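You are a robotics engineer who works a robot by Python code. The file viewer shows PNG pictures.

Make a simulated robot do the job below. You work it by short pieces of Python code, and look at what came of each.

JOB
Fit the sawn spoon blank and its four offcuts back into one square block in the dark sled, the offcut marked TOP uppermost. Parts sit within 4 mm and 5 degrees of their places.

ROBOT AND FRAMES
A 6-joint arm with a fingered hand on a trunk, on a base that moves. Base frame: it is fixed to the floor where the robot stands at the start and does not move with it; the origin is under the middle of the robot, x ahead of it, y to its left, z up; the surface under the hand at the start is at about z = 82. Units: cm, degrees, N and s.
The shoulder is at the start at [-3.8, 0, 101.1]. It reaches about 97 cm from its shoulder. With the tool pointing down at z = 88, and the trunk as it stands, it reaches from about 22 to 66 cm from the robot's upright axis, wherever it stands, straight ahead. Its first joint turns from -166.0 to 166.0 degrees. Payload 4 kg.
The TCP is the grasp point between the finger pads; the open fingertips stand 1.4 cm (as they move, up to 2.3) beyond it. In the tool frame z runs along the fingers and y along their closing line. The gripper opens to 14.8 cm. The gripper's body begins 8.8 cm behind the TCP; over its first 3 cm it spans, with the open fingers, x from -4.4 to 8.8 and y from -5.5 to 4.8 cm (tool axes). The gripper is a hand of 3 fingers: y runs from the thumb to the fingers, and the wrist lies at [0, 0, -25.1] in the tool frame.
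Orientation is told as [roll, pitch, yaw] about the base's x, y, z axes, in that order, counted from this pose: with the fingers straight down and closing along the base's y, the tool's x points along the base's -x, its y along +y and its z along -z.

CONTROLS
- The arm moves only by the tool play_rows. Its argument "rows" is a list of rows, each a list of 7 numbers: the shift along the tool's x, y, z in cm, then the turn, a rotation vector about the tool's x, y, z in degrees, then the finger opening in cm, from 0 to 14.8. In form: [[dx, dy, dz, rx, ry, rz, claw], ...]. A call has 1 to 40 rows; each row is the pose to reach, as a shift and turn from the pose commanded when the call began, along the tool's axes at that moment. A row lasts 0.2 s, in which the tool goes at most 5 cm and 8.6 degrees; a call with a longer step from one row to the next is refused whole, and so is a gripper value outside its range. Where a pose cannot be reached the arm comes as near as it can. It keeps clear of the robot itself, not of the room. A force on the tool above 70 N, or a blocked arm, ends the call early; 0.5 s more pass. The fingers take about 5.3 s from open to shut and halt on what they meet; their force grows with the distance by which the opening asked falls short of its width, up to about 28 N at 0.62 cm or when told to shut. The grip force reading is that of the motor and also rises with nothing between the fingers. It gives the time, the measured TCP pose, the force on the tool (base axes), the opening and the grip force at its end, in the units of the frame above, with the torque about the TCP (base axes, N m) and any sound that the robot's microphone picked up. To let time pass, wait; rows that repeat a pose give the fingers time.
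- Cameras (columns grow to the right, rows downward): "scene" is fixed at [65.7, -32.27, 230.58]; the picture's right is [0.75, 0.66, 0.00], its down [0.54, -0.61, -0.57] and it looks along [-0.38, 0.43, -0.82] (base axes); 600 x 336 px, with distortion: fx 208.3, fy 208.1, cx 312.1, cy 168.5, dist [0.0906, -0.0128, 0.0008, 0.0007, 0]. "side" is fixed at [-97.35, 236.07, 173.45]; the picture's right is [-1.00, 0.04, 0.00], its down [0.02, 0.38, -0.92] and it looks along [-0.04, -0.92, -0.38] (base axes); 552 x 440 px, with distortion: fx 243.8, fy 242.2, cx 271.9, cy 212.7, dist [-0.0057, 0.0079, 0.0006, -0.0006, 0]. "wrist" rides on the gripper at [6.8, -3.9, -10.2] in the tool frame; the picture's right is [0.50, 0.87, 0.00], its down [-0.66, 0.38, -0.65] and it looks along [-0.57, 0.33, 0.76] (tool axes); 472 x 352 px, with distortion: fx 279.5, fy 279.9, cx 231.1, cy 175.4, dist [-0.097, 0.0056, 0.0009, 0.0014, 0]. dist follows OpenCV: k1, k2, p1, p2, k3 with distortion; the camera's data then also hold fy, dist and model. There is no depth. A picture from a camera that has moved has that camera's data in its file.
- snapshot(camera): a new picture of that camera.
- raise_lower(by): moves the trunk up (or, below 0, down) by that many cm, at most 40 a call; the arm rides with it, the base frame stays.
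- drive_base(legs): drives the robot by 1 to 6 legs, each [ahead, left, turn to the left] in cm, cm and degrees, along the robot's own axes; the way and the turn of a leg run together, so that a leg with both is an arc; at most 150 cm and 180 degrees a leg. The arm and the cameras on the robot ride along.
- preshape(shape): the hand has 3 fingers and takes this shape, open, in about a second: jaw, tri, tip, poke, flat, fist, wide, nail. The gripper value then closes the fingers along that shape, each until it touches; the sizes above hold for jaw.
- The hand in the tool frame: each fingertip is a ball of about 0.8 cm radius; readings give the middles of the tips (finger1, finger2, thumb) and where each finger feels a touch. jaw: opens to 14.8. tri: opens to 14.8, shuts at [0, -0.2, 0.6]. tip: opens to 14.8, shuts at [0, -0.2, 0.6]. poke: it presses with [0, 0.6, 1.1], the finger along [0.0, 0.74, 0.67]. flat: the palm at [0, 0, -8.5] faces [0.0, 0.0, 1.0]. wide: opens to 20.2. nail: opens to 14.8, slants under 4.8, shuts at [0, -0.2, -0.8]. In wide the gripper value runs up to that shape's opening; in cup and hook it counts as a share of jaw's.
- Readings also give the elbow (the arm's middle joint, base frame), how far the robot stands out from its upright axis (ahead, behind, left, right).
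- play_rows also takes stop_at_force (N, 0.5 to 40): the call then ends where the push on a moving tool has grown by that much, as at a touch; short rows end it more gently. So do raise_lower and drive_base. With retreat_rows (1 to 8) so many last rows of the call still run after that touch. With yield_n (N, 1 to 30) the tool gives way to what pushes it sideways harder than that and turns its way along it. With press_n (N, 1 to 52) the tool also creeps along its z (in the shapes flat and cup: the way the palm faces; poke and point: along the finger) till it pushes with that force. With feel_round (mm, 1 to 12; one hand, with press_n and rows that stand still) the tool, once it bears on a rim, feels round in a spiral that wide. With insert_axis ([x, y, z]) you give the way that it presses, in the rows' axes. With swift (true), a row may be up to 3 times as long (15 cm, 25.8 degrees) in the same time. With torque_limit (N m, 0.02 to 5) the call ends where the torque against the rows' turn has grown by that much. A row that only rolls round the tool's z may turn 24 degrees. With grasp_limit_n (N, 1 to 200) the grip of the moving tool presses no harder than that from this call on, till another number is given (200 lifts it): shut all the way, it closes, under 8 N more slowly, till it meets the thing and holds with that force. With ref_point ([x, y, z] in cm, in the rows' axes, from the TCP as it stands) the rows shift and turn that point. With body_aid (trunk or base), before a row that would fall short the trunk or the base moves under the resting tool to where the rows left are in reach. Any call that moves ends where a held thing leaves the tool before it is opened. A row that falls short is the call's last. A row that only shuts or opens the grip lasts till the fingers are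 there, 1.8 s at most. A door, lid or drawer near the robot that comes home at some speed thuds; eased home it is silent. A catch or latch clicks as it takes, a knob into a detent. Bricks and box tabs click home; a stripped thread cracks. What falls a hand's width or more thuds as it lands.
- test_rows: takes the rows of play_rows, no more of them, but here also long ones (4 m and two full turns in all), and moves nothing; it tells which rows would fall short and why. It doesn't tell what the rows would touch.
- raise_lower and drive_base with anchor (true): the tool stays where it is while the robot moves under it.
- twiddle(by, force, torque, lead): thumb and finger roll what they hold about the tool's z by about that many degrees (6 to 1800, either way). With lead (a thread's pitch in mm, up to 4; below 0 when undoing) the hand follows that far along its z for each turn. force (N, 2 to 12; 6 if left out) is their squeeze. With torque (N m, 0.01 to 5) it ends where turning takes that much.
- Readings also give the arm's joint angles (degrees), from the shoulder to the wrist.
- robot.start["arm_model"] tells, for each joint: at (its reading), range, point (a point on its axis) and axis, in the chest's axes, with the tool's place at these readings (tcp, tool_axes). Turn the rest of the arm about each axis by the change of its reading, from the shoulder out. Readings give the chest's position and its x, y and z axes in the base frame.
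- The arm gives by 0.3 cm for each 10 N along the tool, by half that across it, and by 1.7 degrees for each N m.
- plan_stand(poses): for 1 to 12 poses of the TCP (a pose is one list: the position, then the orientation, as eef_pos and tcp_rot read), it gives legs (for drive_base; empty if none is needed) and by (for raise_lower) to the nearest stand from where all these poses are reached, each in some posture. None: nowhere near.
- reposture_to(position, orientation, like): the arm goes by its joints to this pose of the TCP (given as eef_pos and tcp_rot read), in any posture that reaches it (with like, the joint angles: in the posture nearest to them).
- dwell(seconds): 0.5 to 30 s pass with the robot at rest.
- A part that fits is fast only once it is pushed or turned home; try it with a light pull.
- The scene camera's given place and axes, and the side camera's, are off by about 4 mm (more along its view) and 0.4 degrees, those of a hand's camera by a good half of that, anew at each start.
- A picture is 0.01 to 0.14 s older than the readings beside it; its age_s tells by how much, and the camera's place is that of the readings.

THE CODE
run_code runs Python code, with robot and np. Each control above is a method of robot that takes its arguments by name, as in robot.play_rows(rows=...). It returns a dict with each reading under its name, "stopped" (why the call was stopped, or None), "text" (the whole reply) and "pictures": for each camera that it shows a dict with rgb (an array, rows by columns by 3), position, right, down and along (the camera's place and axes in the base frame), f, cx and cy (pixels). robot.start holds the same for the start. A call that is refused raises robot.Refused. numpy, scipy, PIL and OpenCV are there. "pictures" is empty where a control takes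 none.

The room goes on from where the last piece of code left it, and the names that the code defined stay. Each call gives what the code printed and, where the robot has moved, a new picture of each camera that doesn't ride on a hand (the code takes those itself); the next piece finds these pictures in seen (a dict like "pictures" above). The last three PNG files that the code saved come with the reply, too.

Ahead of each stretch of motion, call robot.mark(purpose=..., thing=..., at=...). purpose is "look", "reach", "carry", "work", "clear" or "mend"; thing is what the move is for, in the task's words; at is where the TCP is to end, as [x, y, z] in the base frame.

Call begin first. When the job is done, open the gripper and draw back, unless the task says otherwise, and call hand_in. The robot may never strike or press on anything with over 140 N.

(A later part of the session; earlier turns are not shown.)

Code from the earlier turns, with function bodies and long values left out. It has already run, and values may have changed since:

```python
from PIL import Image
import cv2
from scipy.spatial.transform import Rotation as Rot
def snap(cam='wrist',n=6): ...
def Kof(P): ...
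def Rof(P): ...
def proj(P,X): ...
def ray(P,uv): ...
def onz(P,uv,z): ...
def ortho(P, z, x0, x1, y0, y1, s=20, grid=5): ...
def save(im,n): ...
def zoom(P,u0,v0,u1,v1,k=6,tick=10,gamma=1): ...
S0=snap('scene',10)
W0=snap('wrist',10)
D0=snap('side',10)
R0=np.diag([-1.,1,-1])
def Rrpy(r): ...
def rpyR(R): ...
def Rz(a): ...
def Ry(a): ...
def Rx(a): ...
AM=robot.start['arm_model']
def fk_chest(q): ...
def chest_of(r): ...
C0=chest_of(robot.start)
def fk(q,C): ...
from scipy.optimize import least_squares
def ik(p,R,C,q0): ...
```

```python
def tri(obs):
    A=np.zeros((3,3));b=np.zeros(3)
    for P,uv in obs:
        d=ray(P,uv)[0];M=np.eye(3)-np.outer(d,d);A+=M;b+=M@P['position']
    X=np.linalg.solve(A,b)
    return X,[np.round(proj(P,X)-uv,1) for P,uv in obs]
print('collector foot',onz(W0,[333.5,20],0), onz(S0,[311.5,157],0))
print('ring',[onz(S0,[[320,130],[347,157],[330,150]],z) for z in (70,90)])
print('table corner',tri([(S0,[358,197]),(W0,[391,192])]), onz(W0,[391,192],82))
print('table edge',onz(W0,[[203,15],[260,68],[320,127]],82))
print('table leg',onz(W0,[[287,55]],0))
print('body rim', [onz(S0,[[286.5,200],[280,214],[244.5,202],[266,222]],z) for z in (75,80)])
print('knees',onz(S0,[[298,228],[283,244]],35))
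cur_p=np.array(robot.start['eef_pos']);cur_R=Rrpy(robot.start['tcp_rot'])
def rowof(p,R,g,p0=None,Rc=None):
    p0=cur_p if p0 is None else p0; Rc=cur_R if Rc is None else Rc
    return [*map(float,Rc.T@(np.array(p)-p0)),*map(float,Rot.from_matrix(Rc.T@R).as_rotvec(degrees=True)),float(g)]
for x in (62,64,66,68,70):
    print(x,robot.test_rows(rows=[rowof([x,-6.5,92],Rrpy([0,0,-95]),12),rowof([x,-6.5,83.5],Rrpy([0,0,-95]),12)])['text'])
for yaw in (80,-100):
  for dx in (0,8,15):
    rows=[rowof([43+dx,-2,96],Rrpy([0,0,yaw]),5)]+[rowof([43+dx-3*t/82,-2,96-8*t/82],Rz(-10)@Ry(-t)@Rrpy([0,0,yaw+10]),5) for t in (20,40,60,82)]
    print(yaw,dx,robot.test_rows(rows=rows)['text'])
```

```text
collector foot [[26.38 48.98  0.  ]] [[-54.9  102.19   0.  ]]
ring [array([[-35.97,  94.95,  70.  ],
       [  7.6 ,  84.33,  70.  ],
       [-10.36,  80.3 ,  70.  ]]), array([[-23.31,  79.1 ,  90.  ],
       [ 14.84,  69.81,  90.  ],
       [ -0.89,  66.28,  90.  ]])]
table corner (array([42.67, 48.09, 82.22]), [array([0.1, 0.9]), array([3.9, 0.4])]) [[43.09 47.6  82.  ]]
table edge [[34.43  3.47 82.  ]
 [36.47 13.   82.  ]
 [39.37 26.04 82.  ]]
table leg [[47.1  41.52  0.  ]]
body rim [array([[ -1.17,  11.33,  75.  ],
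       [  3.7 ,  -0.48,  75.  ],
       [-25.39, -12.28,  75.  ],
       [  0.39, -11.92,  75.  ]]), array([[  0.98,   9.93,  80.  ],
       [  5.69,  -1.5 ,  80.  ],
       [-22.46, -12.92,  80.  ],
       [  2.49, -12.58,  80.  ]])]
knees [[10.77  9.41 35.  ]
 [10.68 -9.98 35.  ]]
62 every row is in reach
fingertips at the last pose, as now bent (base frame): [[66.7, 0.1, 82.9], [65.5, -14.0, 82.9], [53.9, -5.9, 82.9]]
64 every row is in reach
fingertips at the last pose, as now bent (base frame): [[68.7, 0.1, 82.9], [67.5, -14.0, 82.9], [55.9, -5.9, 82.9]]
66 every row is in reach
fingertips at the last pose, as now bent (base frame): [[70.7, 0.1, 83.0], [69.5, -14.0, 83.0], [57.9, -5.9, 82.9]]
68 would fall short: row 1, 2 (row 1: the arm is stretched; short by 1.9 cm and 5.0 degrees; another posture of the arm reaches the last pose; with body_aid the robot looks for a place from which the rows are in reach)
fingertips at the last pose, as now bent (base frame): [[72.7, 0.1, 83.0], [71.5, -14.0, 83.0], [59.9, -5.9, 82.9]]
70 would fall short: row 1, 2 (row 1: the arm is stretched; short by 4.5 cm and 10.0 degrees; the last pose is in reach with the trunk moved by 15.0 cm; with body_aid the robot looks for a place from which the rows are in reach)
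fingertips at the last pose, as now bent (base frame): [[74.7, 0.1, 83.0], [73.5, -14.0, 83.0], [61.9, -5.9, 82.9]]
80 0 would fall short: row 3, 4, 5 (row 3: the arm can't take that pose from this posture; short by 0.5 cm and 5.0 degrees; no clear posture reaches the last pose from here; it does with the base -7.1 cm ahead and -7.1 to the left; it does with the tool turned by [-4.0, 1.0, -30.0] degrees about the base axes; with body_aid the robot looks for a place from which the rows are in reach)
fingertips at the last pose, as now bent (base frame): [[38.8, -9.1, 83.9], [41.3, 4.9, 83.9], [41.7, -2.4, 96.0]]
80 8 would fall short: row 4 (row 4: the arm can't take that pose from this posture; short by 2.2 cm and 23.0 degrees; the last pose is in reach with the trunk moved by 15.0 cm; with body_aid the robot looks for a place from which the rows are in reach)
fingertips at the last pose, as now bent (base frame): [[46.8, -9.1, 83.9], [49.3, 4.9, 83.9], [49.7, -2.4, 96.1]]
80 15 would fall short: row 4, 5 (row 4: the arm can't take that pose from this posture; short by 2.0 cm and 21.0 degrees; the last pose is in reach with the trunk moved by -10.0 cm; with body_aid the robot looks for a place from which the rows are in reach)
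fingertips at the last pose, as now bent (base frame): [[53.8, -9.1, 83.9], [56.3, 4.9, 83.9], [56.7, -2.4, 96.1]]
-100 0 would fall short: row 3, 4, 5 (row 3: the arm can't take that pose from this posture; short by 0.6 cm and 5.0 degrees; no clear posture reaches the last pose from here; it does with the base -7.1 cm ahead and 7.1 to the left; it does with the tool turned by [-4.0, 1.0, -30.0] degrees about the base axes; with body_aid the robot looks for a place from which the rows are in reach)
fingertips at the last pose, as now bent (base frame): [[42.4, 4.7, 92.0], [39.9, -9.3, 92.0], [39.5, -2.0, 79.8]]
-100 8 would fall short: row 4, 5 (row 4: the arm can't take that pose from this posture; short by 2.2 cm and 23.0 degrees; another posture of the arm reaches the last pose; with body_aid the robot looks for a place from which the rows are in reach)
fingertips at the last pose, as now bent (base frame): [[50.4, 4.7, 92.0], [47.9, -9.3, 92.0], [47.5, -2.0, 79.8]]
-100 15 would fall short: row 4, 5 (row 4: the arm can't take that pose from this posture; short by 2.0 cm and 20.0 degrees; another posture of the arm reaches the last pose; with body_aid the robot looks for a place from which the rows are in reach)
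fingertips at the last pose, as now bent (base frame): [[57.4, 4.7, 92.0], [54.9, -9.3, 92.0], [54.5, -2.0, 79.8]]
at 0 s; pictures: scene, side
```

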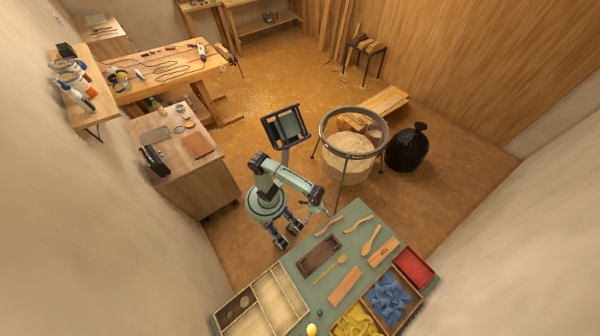

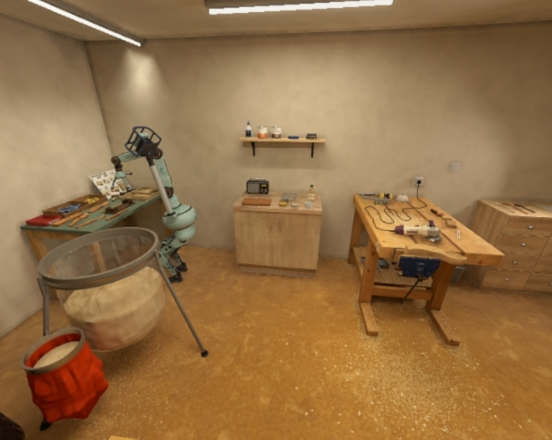

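```python
def Cbase(bx,by,h=0,dz=0):
    return Rz(h)@C0[0]+[bx,by,dz],Rz(h)@C0[1]
def scan(bx,by,yaw,h=0,tmax=84):
    C=Cbase(bx,by,h)
    q,e=ik([43,-2,92],Rrpy([0,0,yaw]),C,[0,20,0,90,0,60,0]); q[6]=(q[6]+180)%360-180
    Q=[q]
    for t in np.arange(4,tmax+1,4):
        q,e=ik([43-3*t/tmax,-2,92-4.5*t/tmax],Rz(-10)@Ry(-t)@Rrpy([0,0,yaw+10]),C,q);Q.append(q)
    Q=np.array(Q); return Q
for bx,by in [(0,0),(8,0),(0,20),(8,20),(15,20),(8,26),(15,26),(15,30),(8,-20),(15,-28),(-5,5),(-10,6.5)]:
    for yaw in (80,-100):
        Q=scan(bx,by,yaw)
        print(bx,by,yaw,np.round(Q[0]),np.round(Q[-1]),'maxstep',np.abs(np.diff(Q,axis=0)).max().round())
```

```text
0 0 80 [   3.   10.    0.  106.    1.   53. -173.] [  -6.   38.    0.  156. -163.  109.    6.] maxstep 60.0
0 0 -100 [  3.  10.   0. 106.   1.  53.   7.] [  -6.   38.    0.  156. -163.  109.  186.] maxstep 60.0
8 0 80 [   3.   -0.    0.  121.    1.   48. -174.] [ -10.   50.    0.  167. -154.  129.   17.] maxstep 51.0
8 0 -100 [  3.  -0.   0. 121.   1.  48.   6.] [ -10.   50.    0.  167. -154.  129.  197.] maxstep 51.0
0 20 80 [ 27.  18.   0.  95.   6.  57. 160.] [ 40.  37.   0. 146. 150.  98.   0.] maxstep 22.0
0 20 -100 [ 27.  18.   0.  95.   6.  57. -20.] [  40.   37.    0.  146.  150.   98. -180.] maxstep 22.0
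8 20 80 [ 32.   9.   0. 111.   7.  52. 154.] [ 53.  41.   0. 154. 135. 106.  -9.] maxstep 17.0
8 20 -100 [ 32.   9.   0. 111.   7.  52. -26.] [  53.   41.    0.  154.  135.  106. -189.] maxstep 17.0
15 20 80 [ 38.   1.   0. 122.   9.  48. 147.] [ 70.  47.   0. 158. 115. 107. -21.] maxstep 14.0
15 20 -100 [ 38.   1.   0. 122.   9.  48. -33.] [  70.   47.    0.  158.  115.  107. -201.] maxstep 14.0
8 26 80 [ 39.  14.   0. 104.   9.  54. 147.] [ 61.  41.   0. 146. 129.  99.  -3.] maxstep 14.0
8 26 -100 [ 39.  14.   0. 104.   9.  54. -33.] [  61.   41.    0.  146.  129.   99. -183.] maxstep 14.0
15 26 80 [ 45.   7.   0. 115.  10.  51. 139.] [ 75.  44.   0. 149. 113. 100. -10.] maxstep 12.0
15 26 -100 [ 45.   7.   0. 115.  10.  51. -41.] [  75.   44.    0.  149.  113.  100. -190.] maxstep 12.0
15 30 80 [ 49.  11.   0. 110.  10.  52. 135.] [ 77.  43.   0. 143. 112.  97.  -4.] maxstep 11.0
15 30 -100 [ 49.  11.   0. 110.  10.  52. -44.] [  77.   43.    0.  143.  112.   97. -184.] maxstep 11.0
8 -20 80 [ -27.    6.    0.  114.   -7.   50. -139.] [ -59.   41.    0.  148. -110.   98.   10.] maxstep 12.0
8 -20 -100 [-27.   6.   0. 114.  -7.  50.  41.] [ -59.   41.    0.  148. -110.   98.  190.] maxstep 12.0
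15 -28 80 [ -43.    5.    0.  117.  -10.   50. -121.] [-78.  43.   0. 139. -92.  95.   4.] maxstep 9.0
15 -28 -100 [-43.   5.   0. 117. -10.  50.  59.] [-78.  43.   0. 139. -92.  95. 184.] maxstep 9.0
-5 5 80 [   8.   17.    0.   94.    2.   58. -179.] [   6.   35.    0.  149.    4.  -99. -178.] maxstep 24.0
-5 5 -100 [ 8. 17.  0. 94.  2. 58.  1.] [  6.  35.   0. 149.   4. -99.   2.] maxstep 25.0
-10 6.5 80 [   9.   25.    0.   81.    2.   63. -180.] [   8.   34.    0.  141.    2.  -90. -178.] maxstep 15.0
-10 6.5 -100 [ 9. 25.  0. 81.  2. 63.  0.] [  8.  34.   0. 141.   2. -90.   2.] maxstep 14.0
at 0 s; pictures: none, as the robot has not moved
```

```python
def Rhor(t,az=-10): return Rz(az)@Ry(-t)@Rrpy([0,0,90])
def emu(off,poses):
    return robot.test_rows(rows=[rowof(np.array(p,float)-off,R,5) for p,R in poses])['text'].split('\n')[0]
for off in [(16,20,10),(16,20,14),(14,20,14),(12,20,14),(14,22,12),(16,24,10)]:
    off=np.array(off,float)
    C=Cbase(off[0],off[1],0,off[2])
    q,e=ik([39,-1.3,87.5],Rhor(82),C,[70,45,0,145,115,100,-10]);print(off,np.round(q),round(e,2))
    print('  bottom',emu(off,[([70,-6.5,92],Rrpy([0,0,-95])),([70,-6.5,83.5],Rrpy([0,0,-95]))]))
    print('  top',emu(off,[([77,26.5,92],Rrpy([0,0,-100])),([77,26.5,83.5],Rrpy([0,0,-100]))]))
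    print('  A',emu(off,[([39,17,92],Rrpy([0,0,-102])),([39,17,83.5],Rrpy([0,0,-102]))]))
    print('  regrip',emu(off,[([43,-2,96],Rrpy([0,0,-100])),([40,-2,96],Rz(-45)@Ry(-50)@Rrpy([0,0,0])),([38,-1.3,92],Rhor(82)),([38,-1.3,87.5],Rhor(82)),([43,-2,87.5],Rhor(82)),([44,-2,92],Rhor(60)),([46,-2,92],Rhor(30)),([48,-2,92],Rhor(0)),([48,-2,87],Rhor(-8))]))
print(onz(S0,[[287,229],[296,235],[273,242]],5), onz(D0,[[182,279],[170,281],[186,268]],0))
```

```text
[16. 20. 10.] [ 70.  68.   0. 149. 113. 110. -32.] 0.0
  bottom every row is in reach
  top every row is in reach
  A would fall short: row 1, 2 (row 1: joint 3 at its end (1 is at the shoulder); short by 0.5 cm and 1.0 degrees; the last pose is in reach with the trunk moved by 5.0 cm; with body_aid the robot looks for a place from which the rows are in reach)
  regrip would fall short: row 2, 3, 4, 5, 6, 7, 8, 9 (row 2: joint 3 at its end (1 is at the shoulder); short by 1.5 cm and 36.0 degrees; another posture of the arm reaches the last pose; with body_aid the robot looks for a place from which the rows are in reach)
[16. 20. 14.] [ 68.  75.   0. 144. 114. 112. -33.] 0.0
  bottom every row is in reach
  top every row is in reach
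  A would fall short: row 1, 2 (row 1: joint 3 at its end (1 is at the shoulder); short by 2.0 cm and 6.0 degrees; the last pose is in reach with the trunk moved by 5.0 cm; with body_aid the robot looks for a place from which the rows are in reach)
  regrip would fall short: row 2, 3, 4, 5, 6, 7, 8, 9 (row 2: joint 3 at its end (1 is at the shoulder); short by 1.7 cm and 39.0 degrees; another posture of the arm reaches the last pose; with body_aid the robot looks for a place from which the rows are in reach)
[14. 20. 14.] [ 62.  74.   0. 143. 120. 114. -30.] 0.0
  bottom every row is in reach
  top every row is in reach
  A would fall short: row 2 (row 2: the arm can't take that pose from this posture; short by 0.5 cm and 0.0 degrees; another posture of the arm reaches the last pose; with body_aid the robot looks for a place from which the rows are in reach)
  regrip would fall short: row 2, 3, 4, 5, 6, 7, 8, 9 (row 2: joint 3 at its end (1 is at the shoulder); short by 1.3 cm and 34.0 degrees; another posture of the arm reaches the last pose; with body_aid the robot looks for a place from which the rows are in reach)
[12. 20. 14.] [ 57.  72.   0. 143. 126. 115. -26.] 0.0
  bottom every row is in reach
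  top every row is in reach
  A every row is in reach
  regrip would fall short: row 2, 3, 4, 5, 6, 7, 8, 9 (row 2: joint 3 at its end (1 is at the shoulder); short by 1.2 cm and 27.0 degrees; another posture of the arm reaches the last pose; with body_aid the robot looks for a place from which the rows are in reach)
[14. 22. 12.] [ 66.  69.   0. 144. 118. 110. -26.] 0.0
  bottom every row is in reach
  top every row is in reach
  A every row is in reach
  regrip would fall short: row 2, 3, 4, 5, 6, 7, 8, 9 (row 2: joint 3 at its end (1 is at the shoulder); short by 1.2 cm and 30.0 degrees; another posture of the arm reaches the last pose; with body_aid the robot looks for a place from which the rows are in reach)
[16. 24. 10.] [ 73.  65.   0. 145. 112. 105. -25.] 0.0
  bottom every row is in reach
  top every row is in reach
  A every row is in reach
  regrip would fall short: row 2, 3, 4, 5, 6, 7, 8, 9 (row 2: joint 3 at its end (1 is at the shoulder); short by 1.3 cm and 34.0 degrees; another posture of the arm reaches the last pose; with body_aid the robot looks for a place from which the rows are in reach)
[[ -5.89   7.09   5.  ]
 [  5.97   8.97   5.  ]
 [ -7.1  -12.05   5.  ]] [[ -6.15   7.78   0.  ]
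 [  6.09  10.77   0.  ]
 [ -4.7  -13.26   0.  ]]
at 0 s; pictures: scene, side
```

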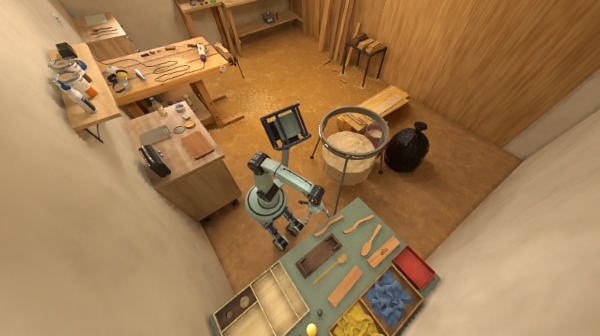

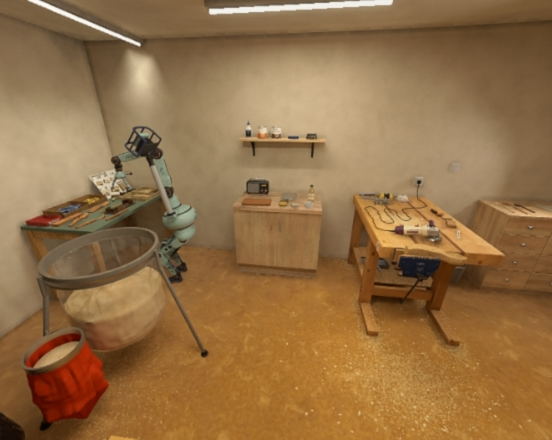

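```python
for off in [(14,24,10),(13,26,10),(12,26,12),(11,26,13),(14,28,8)]:
    off=np.array(off,float)
    C=Cbase(off[0],off[1],0,off[2])
    q1,e=ik([38,-1.3,92],Rhor(82),C,[70,45,0,145,115,100,-10])
    q2,e=ik([39,-1.3,87.5],Rhor(82),C,q1)
    q0,e=ik([43,-2,94],Rrpy([0,0,-100]),C,[45,10,0,115,10,50,-40]);print(off,np.round(q0),np.round(q1),np.round(q2))
    mids=[fk(q0+(q1-q0)*t,C)[:2] for t in np.linspace(0,1,9)]
    print(np.array([m[0] for m in mids]).round(0).tolist())
    print('  bottom',emu(off,[([70,-6.5,92],Rrpy([0,0,-95])),([70,-6.5,83.5],Rrpy([0,0,-95]))]))
    print('  top',emu(off,[([77,26.5,92],Rrpy([0,0,-100])),([77,26.5,83.5],Rrpy([0,0,-100]))]))
    print('  A',emu(off,[([39,17,92],Rrpy([0,0,-102])),([39,17,83.5],Rrpy([0,0,-102]))]))
    print('  regrip',emu(off,mids+[([38,-1.3,87.5],Rhor(82)),([43,-2,87.5],Rhor(82)),([44,-2,92],Rhor(60)),([46,-2,92],Rhor(30)),([48,-2,92],Rhor(0)),([48,-2,87],Rhor(-8))]))
```

```text
[14. 24. 10.] [ 40.  14.   0. 120.  12.  38. -39.] [ 73.  55.   0. 149. 113. 104. -21.] [ 69.  63.   0. 144. 117. 107. -23.]
[[43.0, -2.0, 94.0], [38.0, 3.0, 90.0], [36.0, 9.0, 89.0], [36.0, 13.0, 89.0], [38.0, 14.0, 91.0], [40.0, 13.0, 92.0], [42.0, 10.0, 93.0], [41.0, 4.0, 93.0], [38.0, -1.0, 92.0]]
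  bottom every row is in reach
  top every row is in reach
  A every row is in reach
  regrip would fall short: row 6, 7, 8, 9, 10, 11, 12, 13, 14, 15 (row 6: joint 3 at its end (1 is at the shoulder); short by 1.2 cm and 157.0 degrees; another posture of the arm reaches the last pose; with body_aid the robot looks for a place from which the rows are in reach)
[13. 26. 10.] [ 41.  17.   0. 116.  12.  40. -40.] [ 72.  54.   0. 146. 115. 102. -16.] [ 68.  62.   0. 141. 119. 105. -18.]
[[43.0, -2.0, 94.0], [39.0, 3.0, 90.0], [37.0, 9.0, 89.0], [37.0, 12.0, 89.0], [39.0, 14.0, 90.0], [41.0, 13.0, 92.0], [42.0, 9.0, 92.0], [41.0, 4.0, 93.0], [38.0, -1.0, 92.0]]
  bottom every row is in reach
  top every row is in reach
  A every row is in reach
  regrip would fall short: row 6, 7, 8, 9, 10, 11, 12, 13, 14, 15 (row 6: joint 3 at its end (1 is at the shoulder); short by 0.9 cm and 147.0 degrees; another posture of the arm reaches the last pose; with body_aid the robot looks for a place from which the rows are in reach)
[12. 26. 12.] [ 40.  20.   0. 115.  12.  37. -39.] [ 69.  57.   0. 144. 118. 103. -17.] [ 65.  65.   0. 139. 121. 106. -18.]
[[43.0, -2.0, 94.0], [39.0, 4.0, 90.0], [37.0, 9.0, 89.0], [37.0, 13.0, 90.0], [39.0, 15.0, 91.0], [41.0, 13.0, 92.0], [42.0, 10.0, 93.0], [41.0, 4.0, 93.0], [38.0, -1.0, 92.0]]
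  bottom every row is in reach
  top every row is in reach
  A every row is in reach
  regrip would fall short: row 6, 7, 8, 9, 10, 11, 12, 13, 14, 15 (row 6: joint 3 at its end (1 is at the shoulder); short by 0.9 cm and 145.0 degrees; another posture of the arm reaches the last pose; with body_aid the robot looks for a place from which the rows are in reach)
[11. 26. 13.] [ 39.  21.   0. 114.  12.  37. -38.] [ 67.  58.   0. 143. 120. 104. -16.] [ 63.  66.   0. 137. 124. 106. -17.]
[[43.0, -2.0, 94.0], [39.0, 4.0, 90.0], [37.0, 9.0, 89.0], [37.0, 13.0, 90.0], [39.0, 15.0, 91.0], [41.0, 14.0, 92.0], [42.0, 10.0, 93.0], [41.0, 4.0, 93.0], [38.0, -1.0, 92.0]]
  bottom every row is in reach
  top every row is in reach
  A every row is in reach
  regrip would fall short: row 5, 6, 7, 8, 9, 10, 11, 12, 13, 14, 15 (row 5: joint 3 at its end (1 is at the shoulder); short by 1.2 cm and 170.0 degrees; another posture of the arm reaches the last pose; with body_aid the robot looks for a place from which the rows are in reach)
[14. 28.  8.] [ 45.  15.   0. 114.  11.  43. -43.] [ 77.  49.   0. 146. 112.  99. -12.] [ 73.  58.   0. 141. 115. 101. -15.]
[[43.0, -2.0, 94.0], [39.0, 3.0, 90.0], [38.0, 8.0, 89.0], [38.0, 11.0, 89.0], [39.0, 13.0, 90.0], [41.0, 12.0, 91.0], [42.0, 9.0, 92.0], [41.0, 4.0, 92.0], [38.0, -1.0, 92.0]]
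  bottom every row is in reach
  top every row is in reach
  A every row is in reach
  regrip would fall short: row 6, 7, 8, 9, 10, 11, 12, 13, 14, 15 (row 6: joint 3 at its end (1 is at the shoulder); short by 0.8 cm and 143.0 degrees; another posture of the arm reaches the last pose; with body_aid the robot looks for a place from which the rows are in reach)
at 0 s; pictures: scene, side
```

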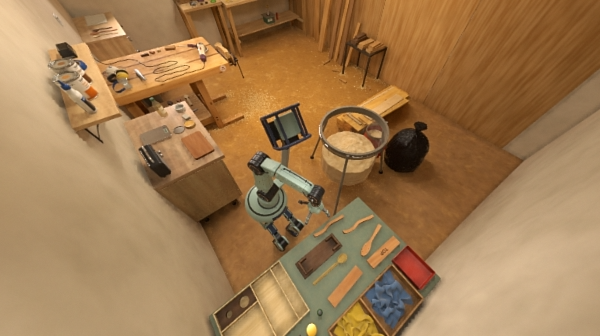

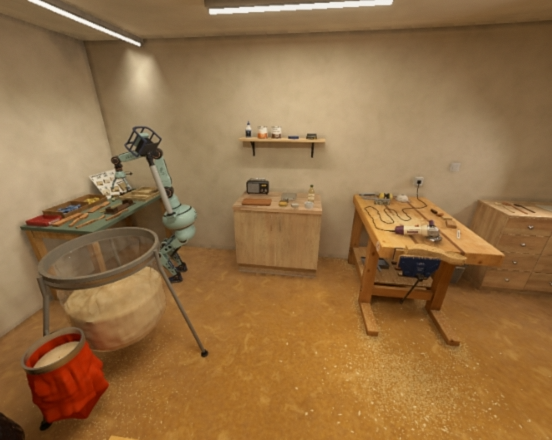

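```python
def unwrap(rows):
    prev=np.zeros(3);out=[]
    for r in rows:
        v=np.array(r[3:6]);n=np.linalg.norm(v)
        if n>1e-6:
            c=[v,v*(n-360)/n]; v=min(c,key=lambda a:np.linalg.norm(a-prev))
        prev=v; out.append(list(r[:3])+[float(a) for a in v]+[r[6]])
    return out
def emu(off,poses):
    return robot.test_rows(rows=unwrap([rowof(np.array(p,float)-off,R,5) for p,R in poses]))['text'].split('\n')[0]
for off in [(13,26,10),(12,26,12),(11,26,13),(11,24,14)]:
    off=np.array(off,float)
    C=Cbase(off[0],off[1],0,off[2])
    q1,e=ik([38,-1.3,92],Rhor(82),C,[70,45,0,145,115,100,-10])
    q0,e=ik([43,-2,94],Rrpy([0,0,-100]),C,[45,10,0,115,10,50,-40]);print(off)
    mids=[fk(q0+(q1-q0)*t,C)[:2] for t in np.linspace(0,1,9)]
    print('  regrip',emu(off,mids+[([38,-1.3,87.5],Rhor(82)),([43,-2,87.5],Rhor(82)),([44,-2,92],Rhor(60)),([46,-2,92],Rhor(30)),([48,-2,92],Rhor(0)),([48,-2,87],Rhor(-8))]))
```

```text
[13. 26. 10.]
  regrip every row is in reach
[12. 26. 12.]
  regrip every row is in reach
[11. 26. 13.]
  regrip every row is in reach
[11. 24. 14.]
  regrip every row is in reach
at 0 s; pictures: scene, side
```

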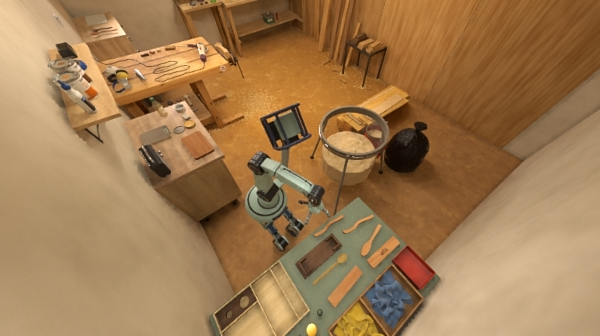

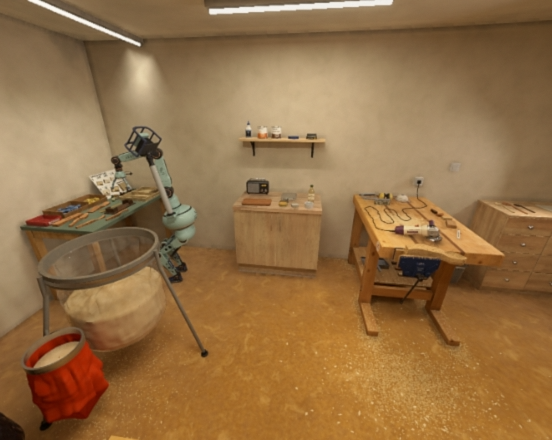

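```python
robot.mark(purpose='reach',thing='bottom offcut',at=[70,-6.5,84])
r=robot.raise_lower(by=11)
print(r['text'])
W1=snap('wrist',8)
save(zoom(W1,0,0,472,352,3,20),'a.png')
```

```text
t: 1.9
eef_pos: [33.78, 7.25, 119.88]
tcp_rot: [0.0, 0.1, 0.0]
contact_force: [-0.4, 0.0, 0.1]
ft_torque: [-0.01, 0.03, 0.0]
grip_width: 14.78
gripper_force: 0.2
shape: jaw
fingertips: [[7.08, 4.11, 0.54], [-7.06, 4.13, 0.62], [0.05, -8.15, 0.6]]
joint angles: [-12.8, -9.4, 0.0, 105.9, -1.8, 75.9, -76.9]
elbow: [0.3, -0.23, 149.66]
trunk travel left (down, up): [-27.1, 4.6]
robot x, y, heading: [-0.03, -0.06, -0.0]
stands out: [42.0, 28.1, 35.2, 26.0]
chest position: [-5.6, 0.01, 112.56]
chest axes: [[0.9908, 0.0, -0.1355], [0.0, 1.0, 0.0], [0.1355, 0.0, 0.9908]]
at 2 s; pictures: scene, side, a.png
```

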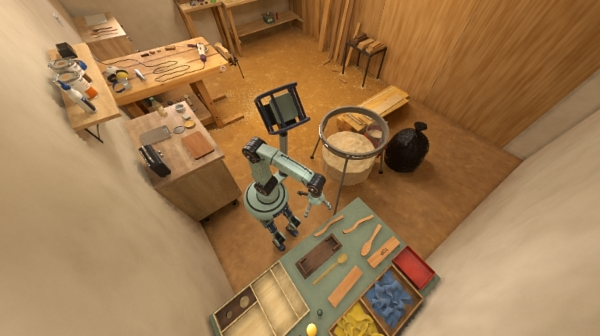

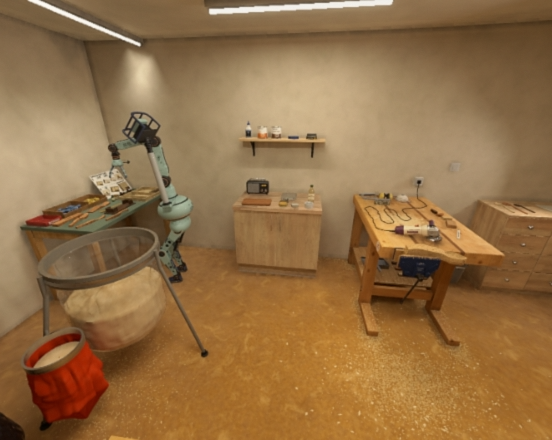

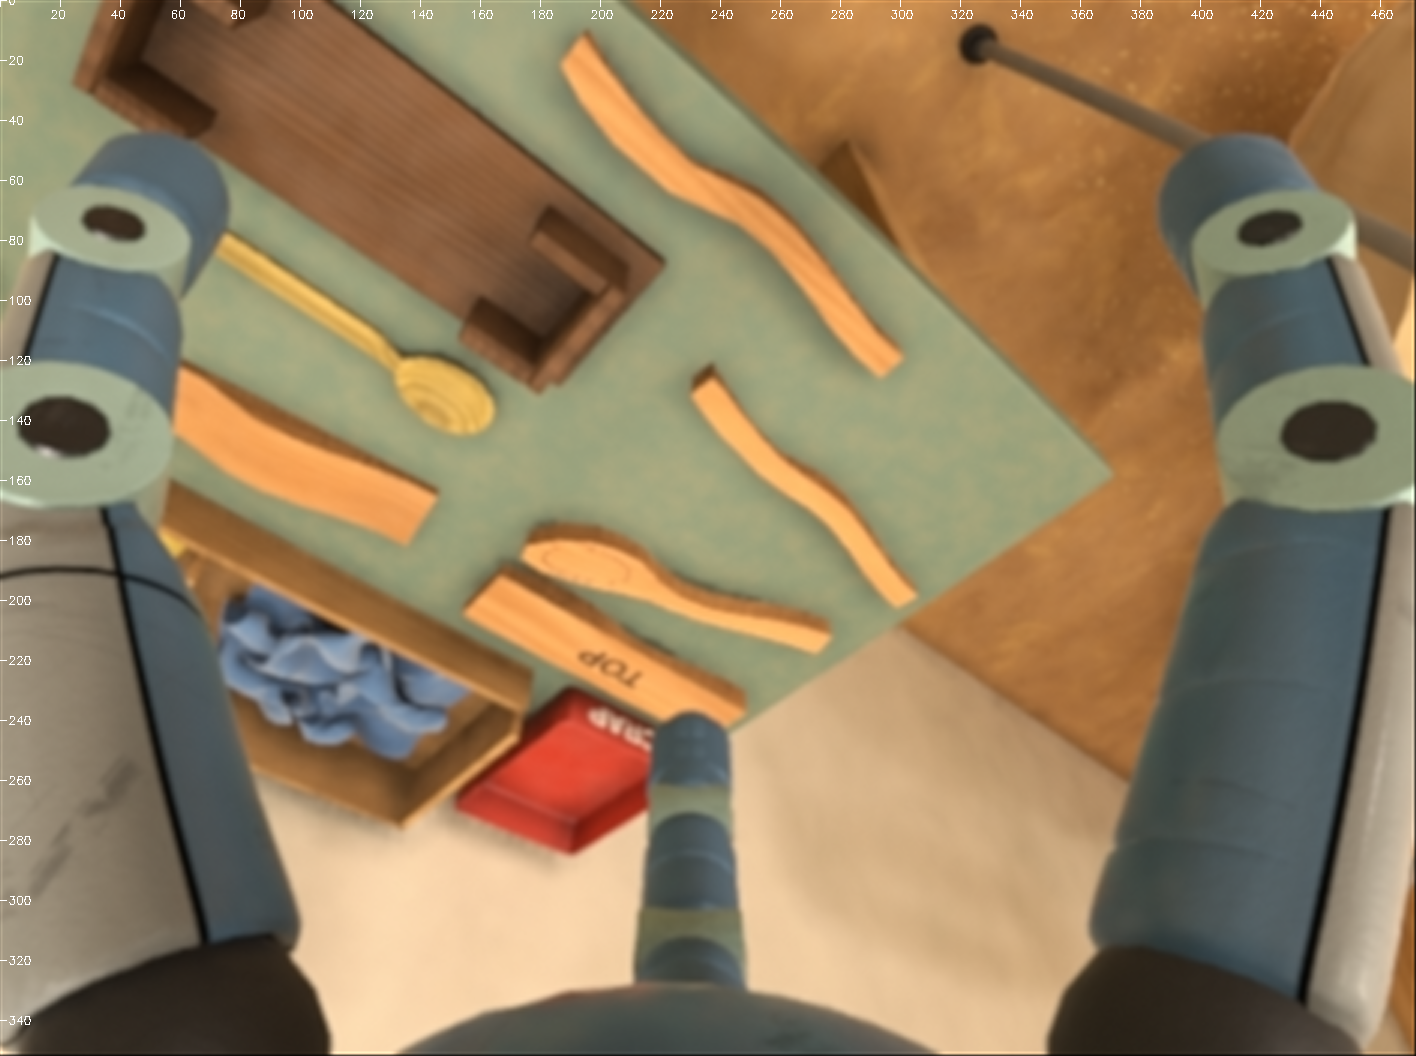

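```python
cur_p=np.array(r['eef_pos']);cur_R=Rrpy(r['tcp_rot']);C0=chest_of(r)
for off in [(10,24,0),(11,25,0),(12,26,0),(13,26,0)]:
    off=np.array(off,float)
    C=Cbase(off[0],off[1],0,off[2])
    q1,e=ik([38,-1.3,92],Rhor(82),C,[70,45,0,145,115,100,-10])
    q0,e=ik([43,-2,94],Rrpy([0,0,-100]),C,[45,10,0,115,10,50,-40]);print(off,q1.round())
    print(ik([70,-6.5,93],Rrpy([0,0,-95]),C,[30,60,0,40,0,70,-20])[0].round(),ik([77,26.5,93],Rrpy([0,0,-100]),C,[0,60,0,40,0,70,-20])[0].round())
    mids=[fk(q0+(q1-q0)*t,C)[:2] for t in np.linspace(0,1,9)]
    print('  bottom',emu(off,[([70,-6.5,93],Rrpy([0,0,-95])),([70,-6.5,83.5],Rrpy([0,0,-95]))]))
    print('  top',emu(off,[([77,26.5,93],Rrpy([0,0,-100])),([77,26.5,83.5],Rrpy([0,0,-100]))]))
    print('  A',emu(off,[([39,17,92],Rrpy([0,0,-102])),([39,17,83.5],Rrpy([0,0,-102]))]))
    print('  regrip',emu(off,mids+[([38,-1.3,87.5],Rhor(82)),([43,-2,87.5],Rhor(82)),([44,-2,92],Rhor(60)),([46,-2,92],Rhor(30)),([48,-2,92],Rhor(0)),([48,-2,87],Rhor(-8))]))
```

```text
[10. 24.  0.] [ 68.  57.   0. 148. 119. 102. -20.]
[ 26.  58.   0.  42.   4.  73. -22.] [-2. 57.  0. 42. -0. 73. 12.]
  bottom every row is in reach
  top every row is in reach
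  A every row is in reach
  regrip would fall short: row 9 (row 9: joint 3 at its end (1 is at the shoulder); short by 0.6 cm and 2.0 degrees; another posture of the arm reaches the last pose; with body_aid the robot looks for a place from which the rows are in reach)
[11. 25.  0.] [ 71.  57.   0. 147. 117. 101. -19.]
[ 28.  57.   0.  45.   4.  72. -24.] [-1. 54.  0. 48. -0. 70. 11.]
  bottom every row is in reach
  top every row is in reach
  A every row is in reach
  regrip every row is in reach
[12. 26.  0.] [ 74.  56.   0. 146. 114.  99. -19.]
[ 29.  56.   0.  47.   4.  70. -25.] [-0. 52.  0. 53. -0. 68. 10.]
  bottom every row is in reach
  top every row is in reach
  A every row is in reach
  regrip every row is in reach
[13. 26.  0.] [ 77.  57.   0. 146. 112.  98. -20.]
[ 29.  54.   0.  51.   4.  68. -25.] [-0. 50.  0. 57. -0. 65. 10.]
  bottom every row is in reach
  top every row is in reach
  A every row is in reach
  regrip every row is in reach
at 2 s; pictures: scene, side
```

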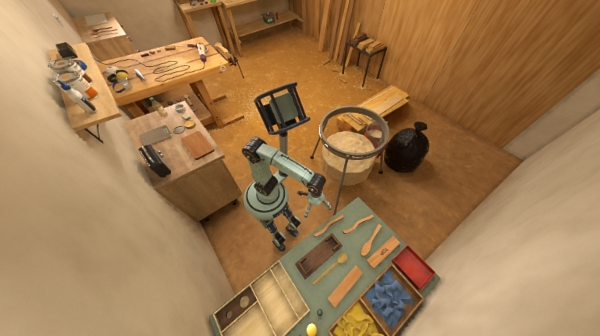

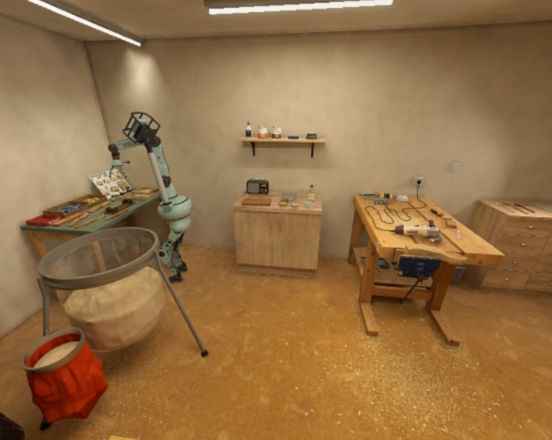

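```python
r=robot.drive_base(legs=[[10.5,27,0]])
print(r['text'])
W2=snap('wrist',8); S2=snap('scene',6)
save(zoom(W2,0,0,472,352,3,20),'a.png'); save(ortho(W2,82,20,85,-30,50,15),'b.png')
```

```text
t: 5.0
eef_pos: [44.22, 34.35, 119.86]
tcp_rot: [0.0, 0.0, 0.5]
contact_force: [-0.2, -1.2, 0.1]
ft_torque: [0.02, -0.01, 0.0]
grip_width: 14.78
gripper_force: 0.0
shape: jaw
fingertips: [[7.08, 4.11, 0.54], [-7.06, 4.13, 0.62], [0.05, -8.15, 0.6]]
joint angles: [-12.8, -9.5, 0.0, 105.8, -1.8, 76.0, -76.9]
elbow: [10.63, 26.61, 149.23]
trunk travel left (down, up): [-27.1, 4.6]
robot x, y, heading: [10.35, 26.8, 0.3]
stands out: [42.0, 28.1, 35.1, 26.0]
chest position: [4.82, 27.02, 112.53]
chest axes: [[0.9907, 0.007, -0.1361], [-0.0069, 1.0, 0.0007], [0.1361, 0.0003, 0.9907]]
at 5 s; pictures: scene, side, a.png, b.png
```

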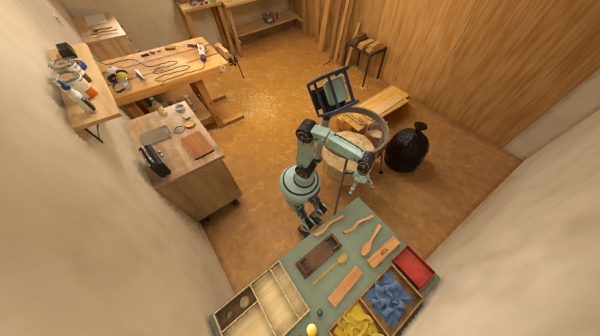

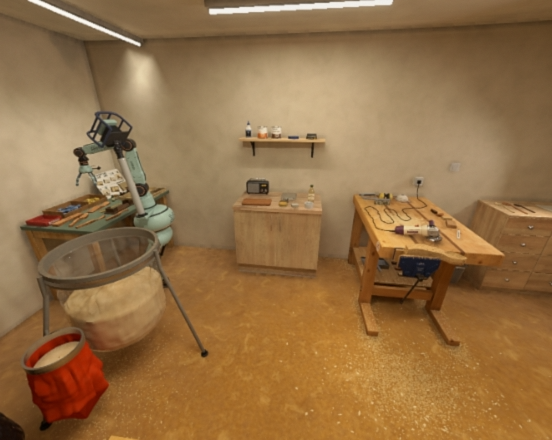

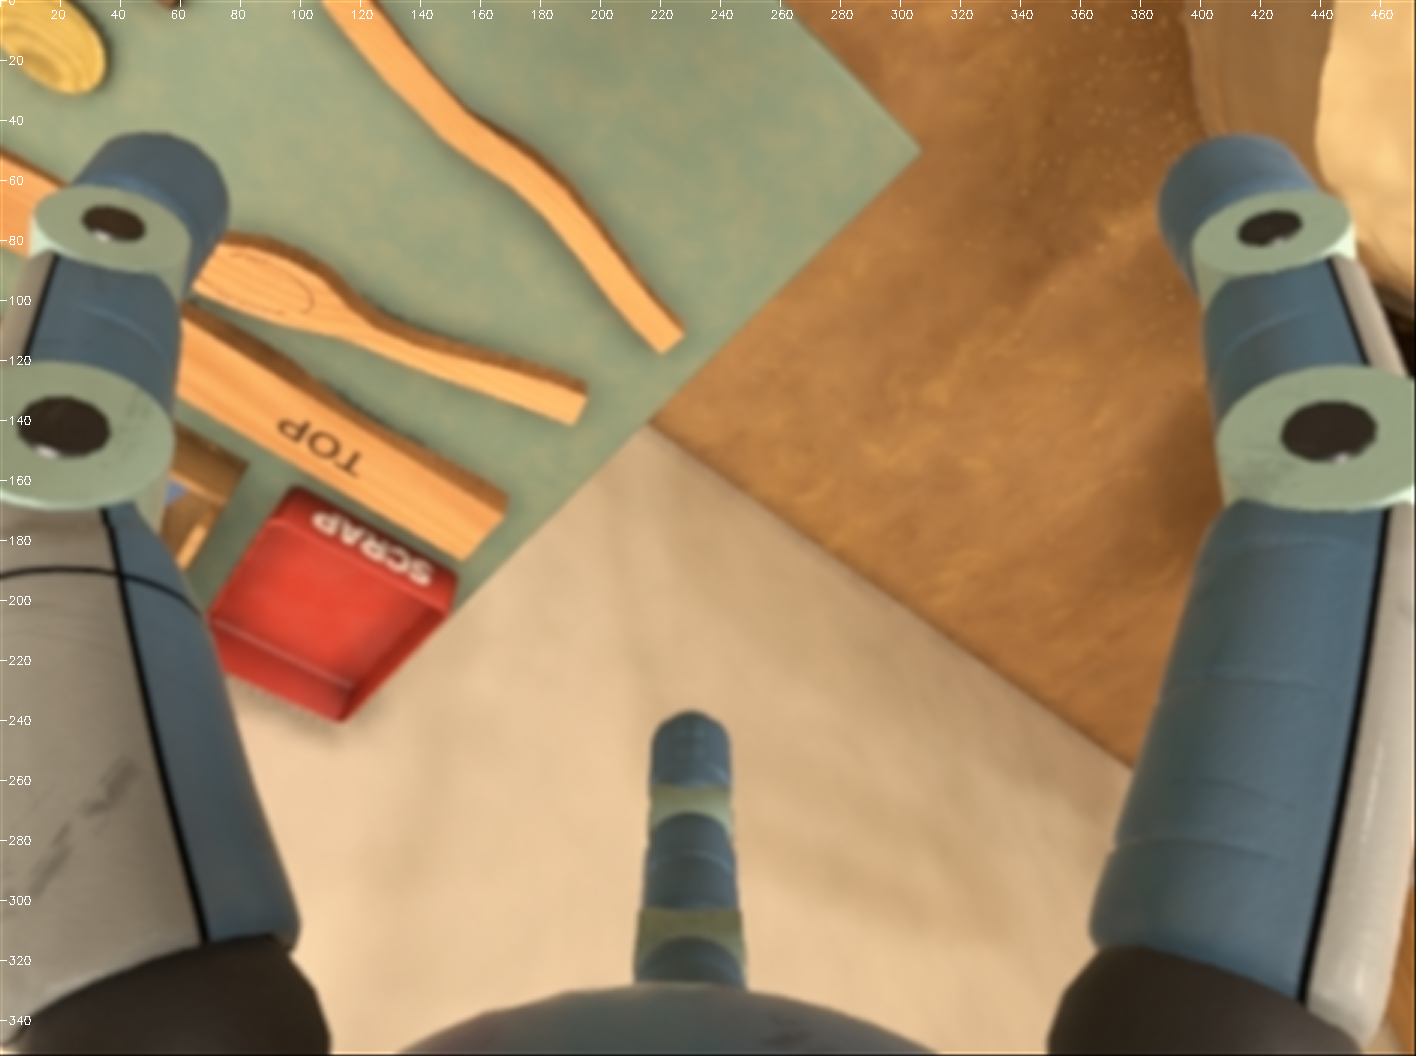

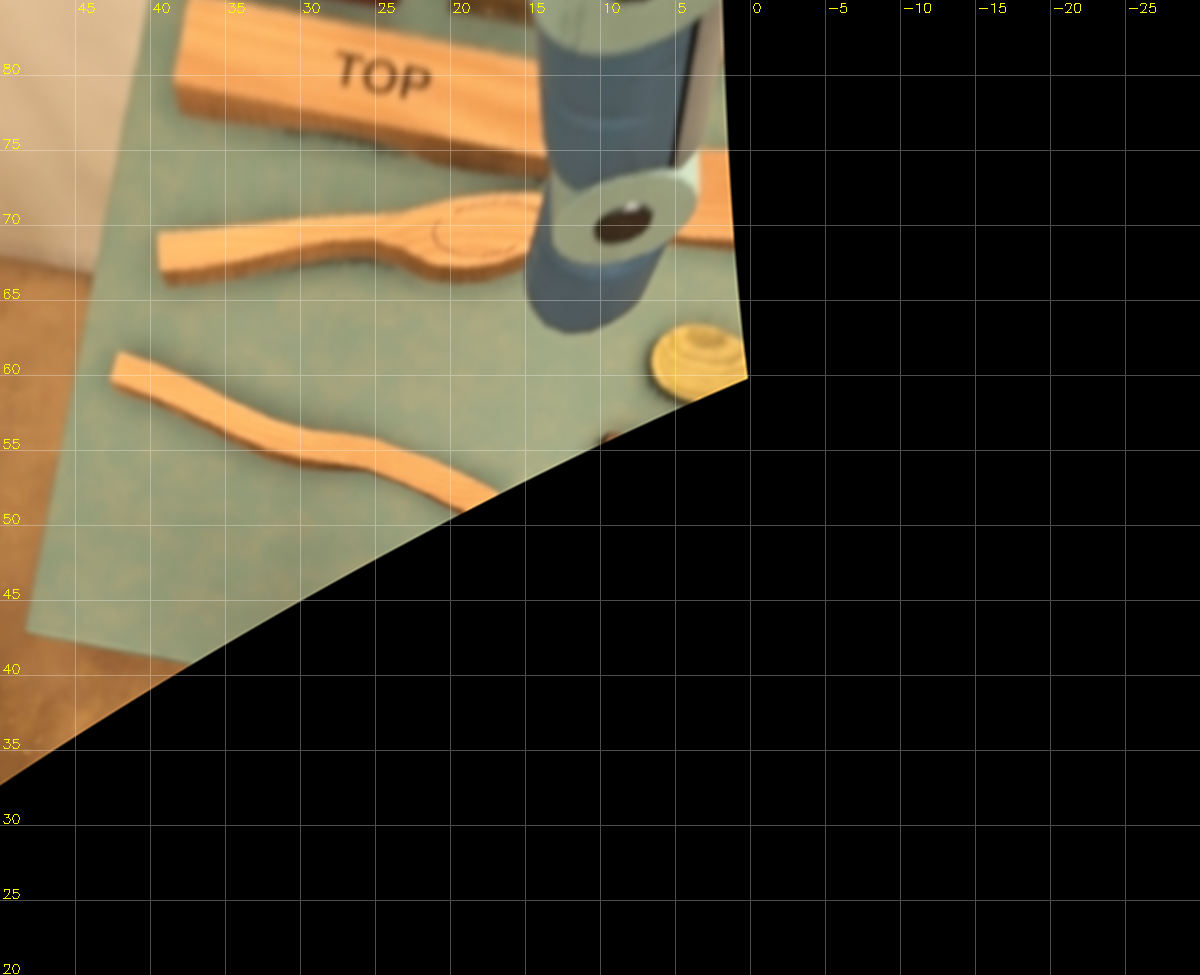

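```python
from scipy.spatial.transform import Slerp
from scipy.interpolate import PchipInterpolator
ST={}
def upd(r,show=True):
    global cur_p,cur_R,last
    last=r;cur_p=np.array(r['eef_pos']);cur_R=Rrpy(r['tcp_rot'])
    if show:
        print('\n'.join(l for l in r['text'].split('\n') if not l.startswith(('elbow','trunk','robot x','stands','chest','shape'))))
upd(r,False); cur_g=14.8
def plan(way,v=3.5,w=7.5,p0=None,R_0=None,g0=None,ease=True,smooth=True):
    """way: list of (p,R,g); returns list of absolute (p,R,g) rows"""
    p0=cur_p if p0 is None else p0; R_0=cur_R if R_0 is None else R_0; g0=cur_g if g0 is None else g0
    ps=np.array([p0]+[a[0] for a in way],float); Rs=Rot.from_matrix([R_0]+[a[1] for a in way]); gs=[g0]+[a[2] for a in way]
    d=np.maximum(np.linalg.norm(np.diff(ps,axis=0),axis=1)/v,np.degrees((Rs[:-1].inv()*Rs[1:]).magnitude())/w)+1e-6
    T=np.r_[0,np.cumsum(d)]; sl=Slerp(T,Rs)
    f=PchipInterpolator(T,ps) if smooth and len(way)>1 else (lambda t:np.stack([np.interp(t,T,ps[:,i]) for i in range(3)],-1))
    n=max(1,int(np.ceil(T[-1])))
    while True:
        s=np.arange(0,n+1)/n
        if ease and n>=3:
            k=np.minimum(1,np.minimum(np.arange(1,n+1),np.arange(n,0,-1))/2.5); s=np.r_[0,np.cumsum(k)/k.sum()]
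        t=np.clip(s*T[-1],0,T[-1]); pp=f(t); RR=sl(t)
        if np.linalg.norm(np.diff(pp,axis=0),axis=1).max()<=min(4.9,v*1.25) and np.degrees((RR[:-1].inv()*RR[1:]).magnitude()).max()<=min(8.4,w*1.12): break
        n+=1
    return [(pp[i],RR[i].as_matrix(),float(np.interp(t[i],T,gs))) for i in range(1,n+1)]
cmd=None
def run(path,base=None,show=True,test=False,**kw):
    global cur_g,cmd
    p0,Rc=(cur_p,cur_R) if base is None else base
    if test:
        k=max(1,int(np.ceil(len(path)/40))); sub=path[::-1][::k][::-1]
        return robot.test_rows(rows=unwrap([rowof(p,R,g,p0,Rc) for p,R,g in sub]))['text'].split('\n')[0]
    i=0
    while i<len(path):
        ch=[]
        for a in path[i:i+40]:
            if ch and np.degrees(Rot.from_matrix(Rc.T@a[1]).magnitude())>176: break
            ch.append(a)
        r=robot.play_rows(rows=[rowof(p,R,g,p0,Rc) for p,R,g in ch],**kw)
        i+=len(ch); p0,Rc,cur_g=ch[-1]; cmd=(np.array(p0),Rc)
        if r['stopped']: cmd=None; print('STOPPED',r['stopped']); break
    upd(r,show); return r
pa=plan([([55,17,104],Rrpy([0,0,-95]),11.5)])
print(run(pa,test=True)); run(pa)
W3=snap('wrist',8)
save(zoom(W3,0,0,472,352,3,20),'a.png'); save(ortho(W3,82,20,85,-30,50,15),'b.png')
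```

```text
every row is in reach
t: 8.0
eef_pos: [54.96, 17.09, 103.99]
tcp_rot: [0.1, -0.1, -95.1]
contact_force: [-0.2, 0.2, 0.2]
ft_torque: [0.0, 0.0, -0.07]
grip_width: 11.25
gripper_force: 0.0
fingertips: [[5.59, 3.29, 0.64], [-5.62, 3.33, 0.6], [-0.03, -6.53, 0.59]]
joint angles: [13.0, 14.1, 0.0, 102.6, 2.0, 55.5, -8.5]
joints allow a turn about the tool's z of: [180.0, -160.0]
at 8 s; pictures: scene, side, a.png, b.png
```

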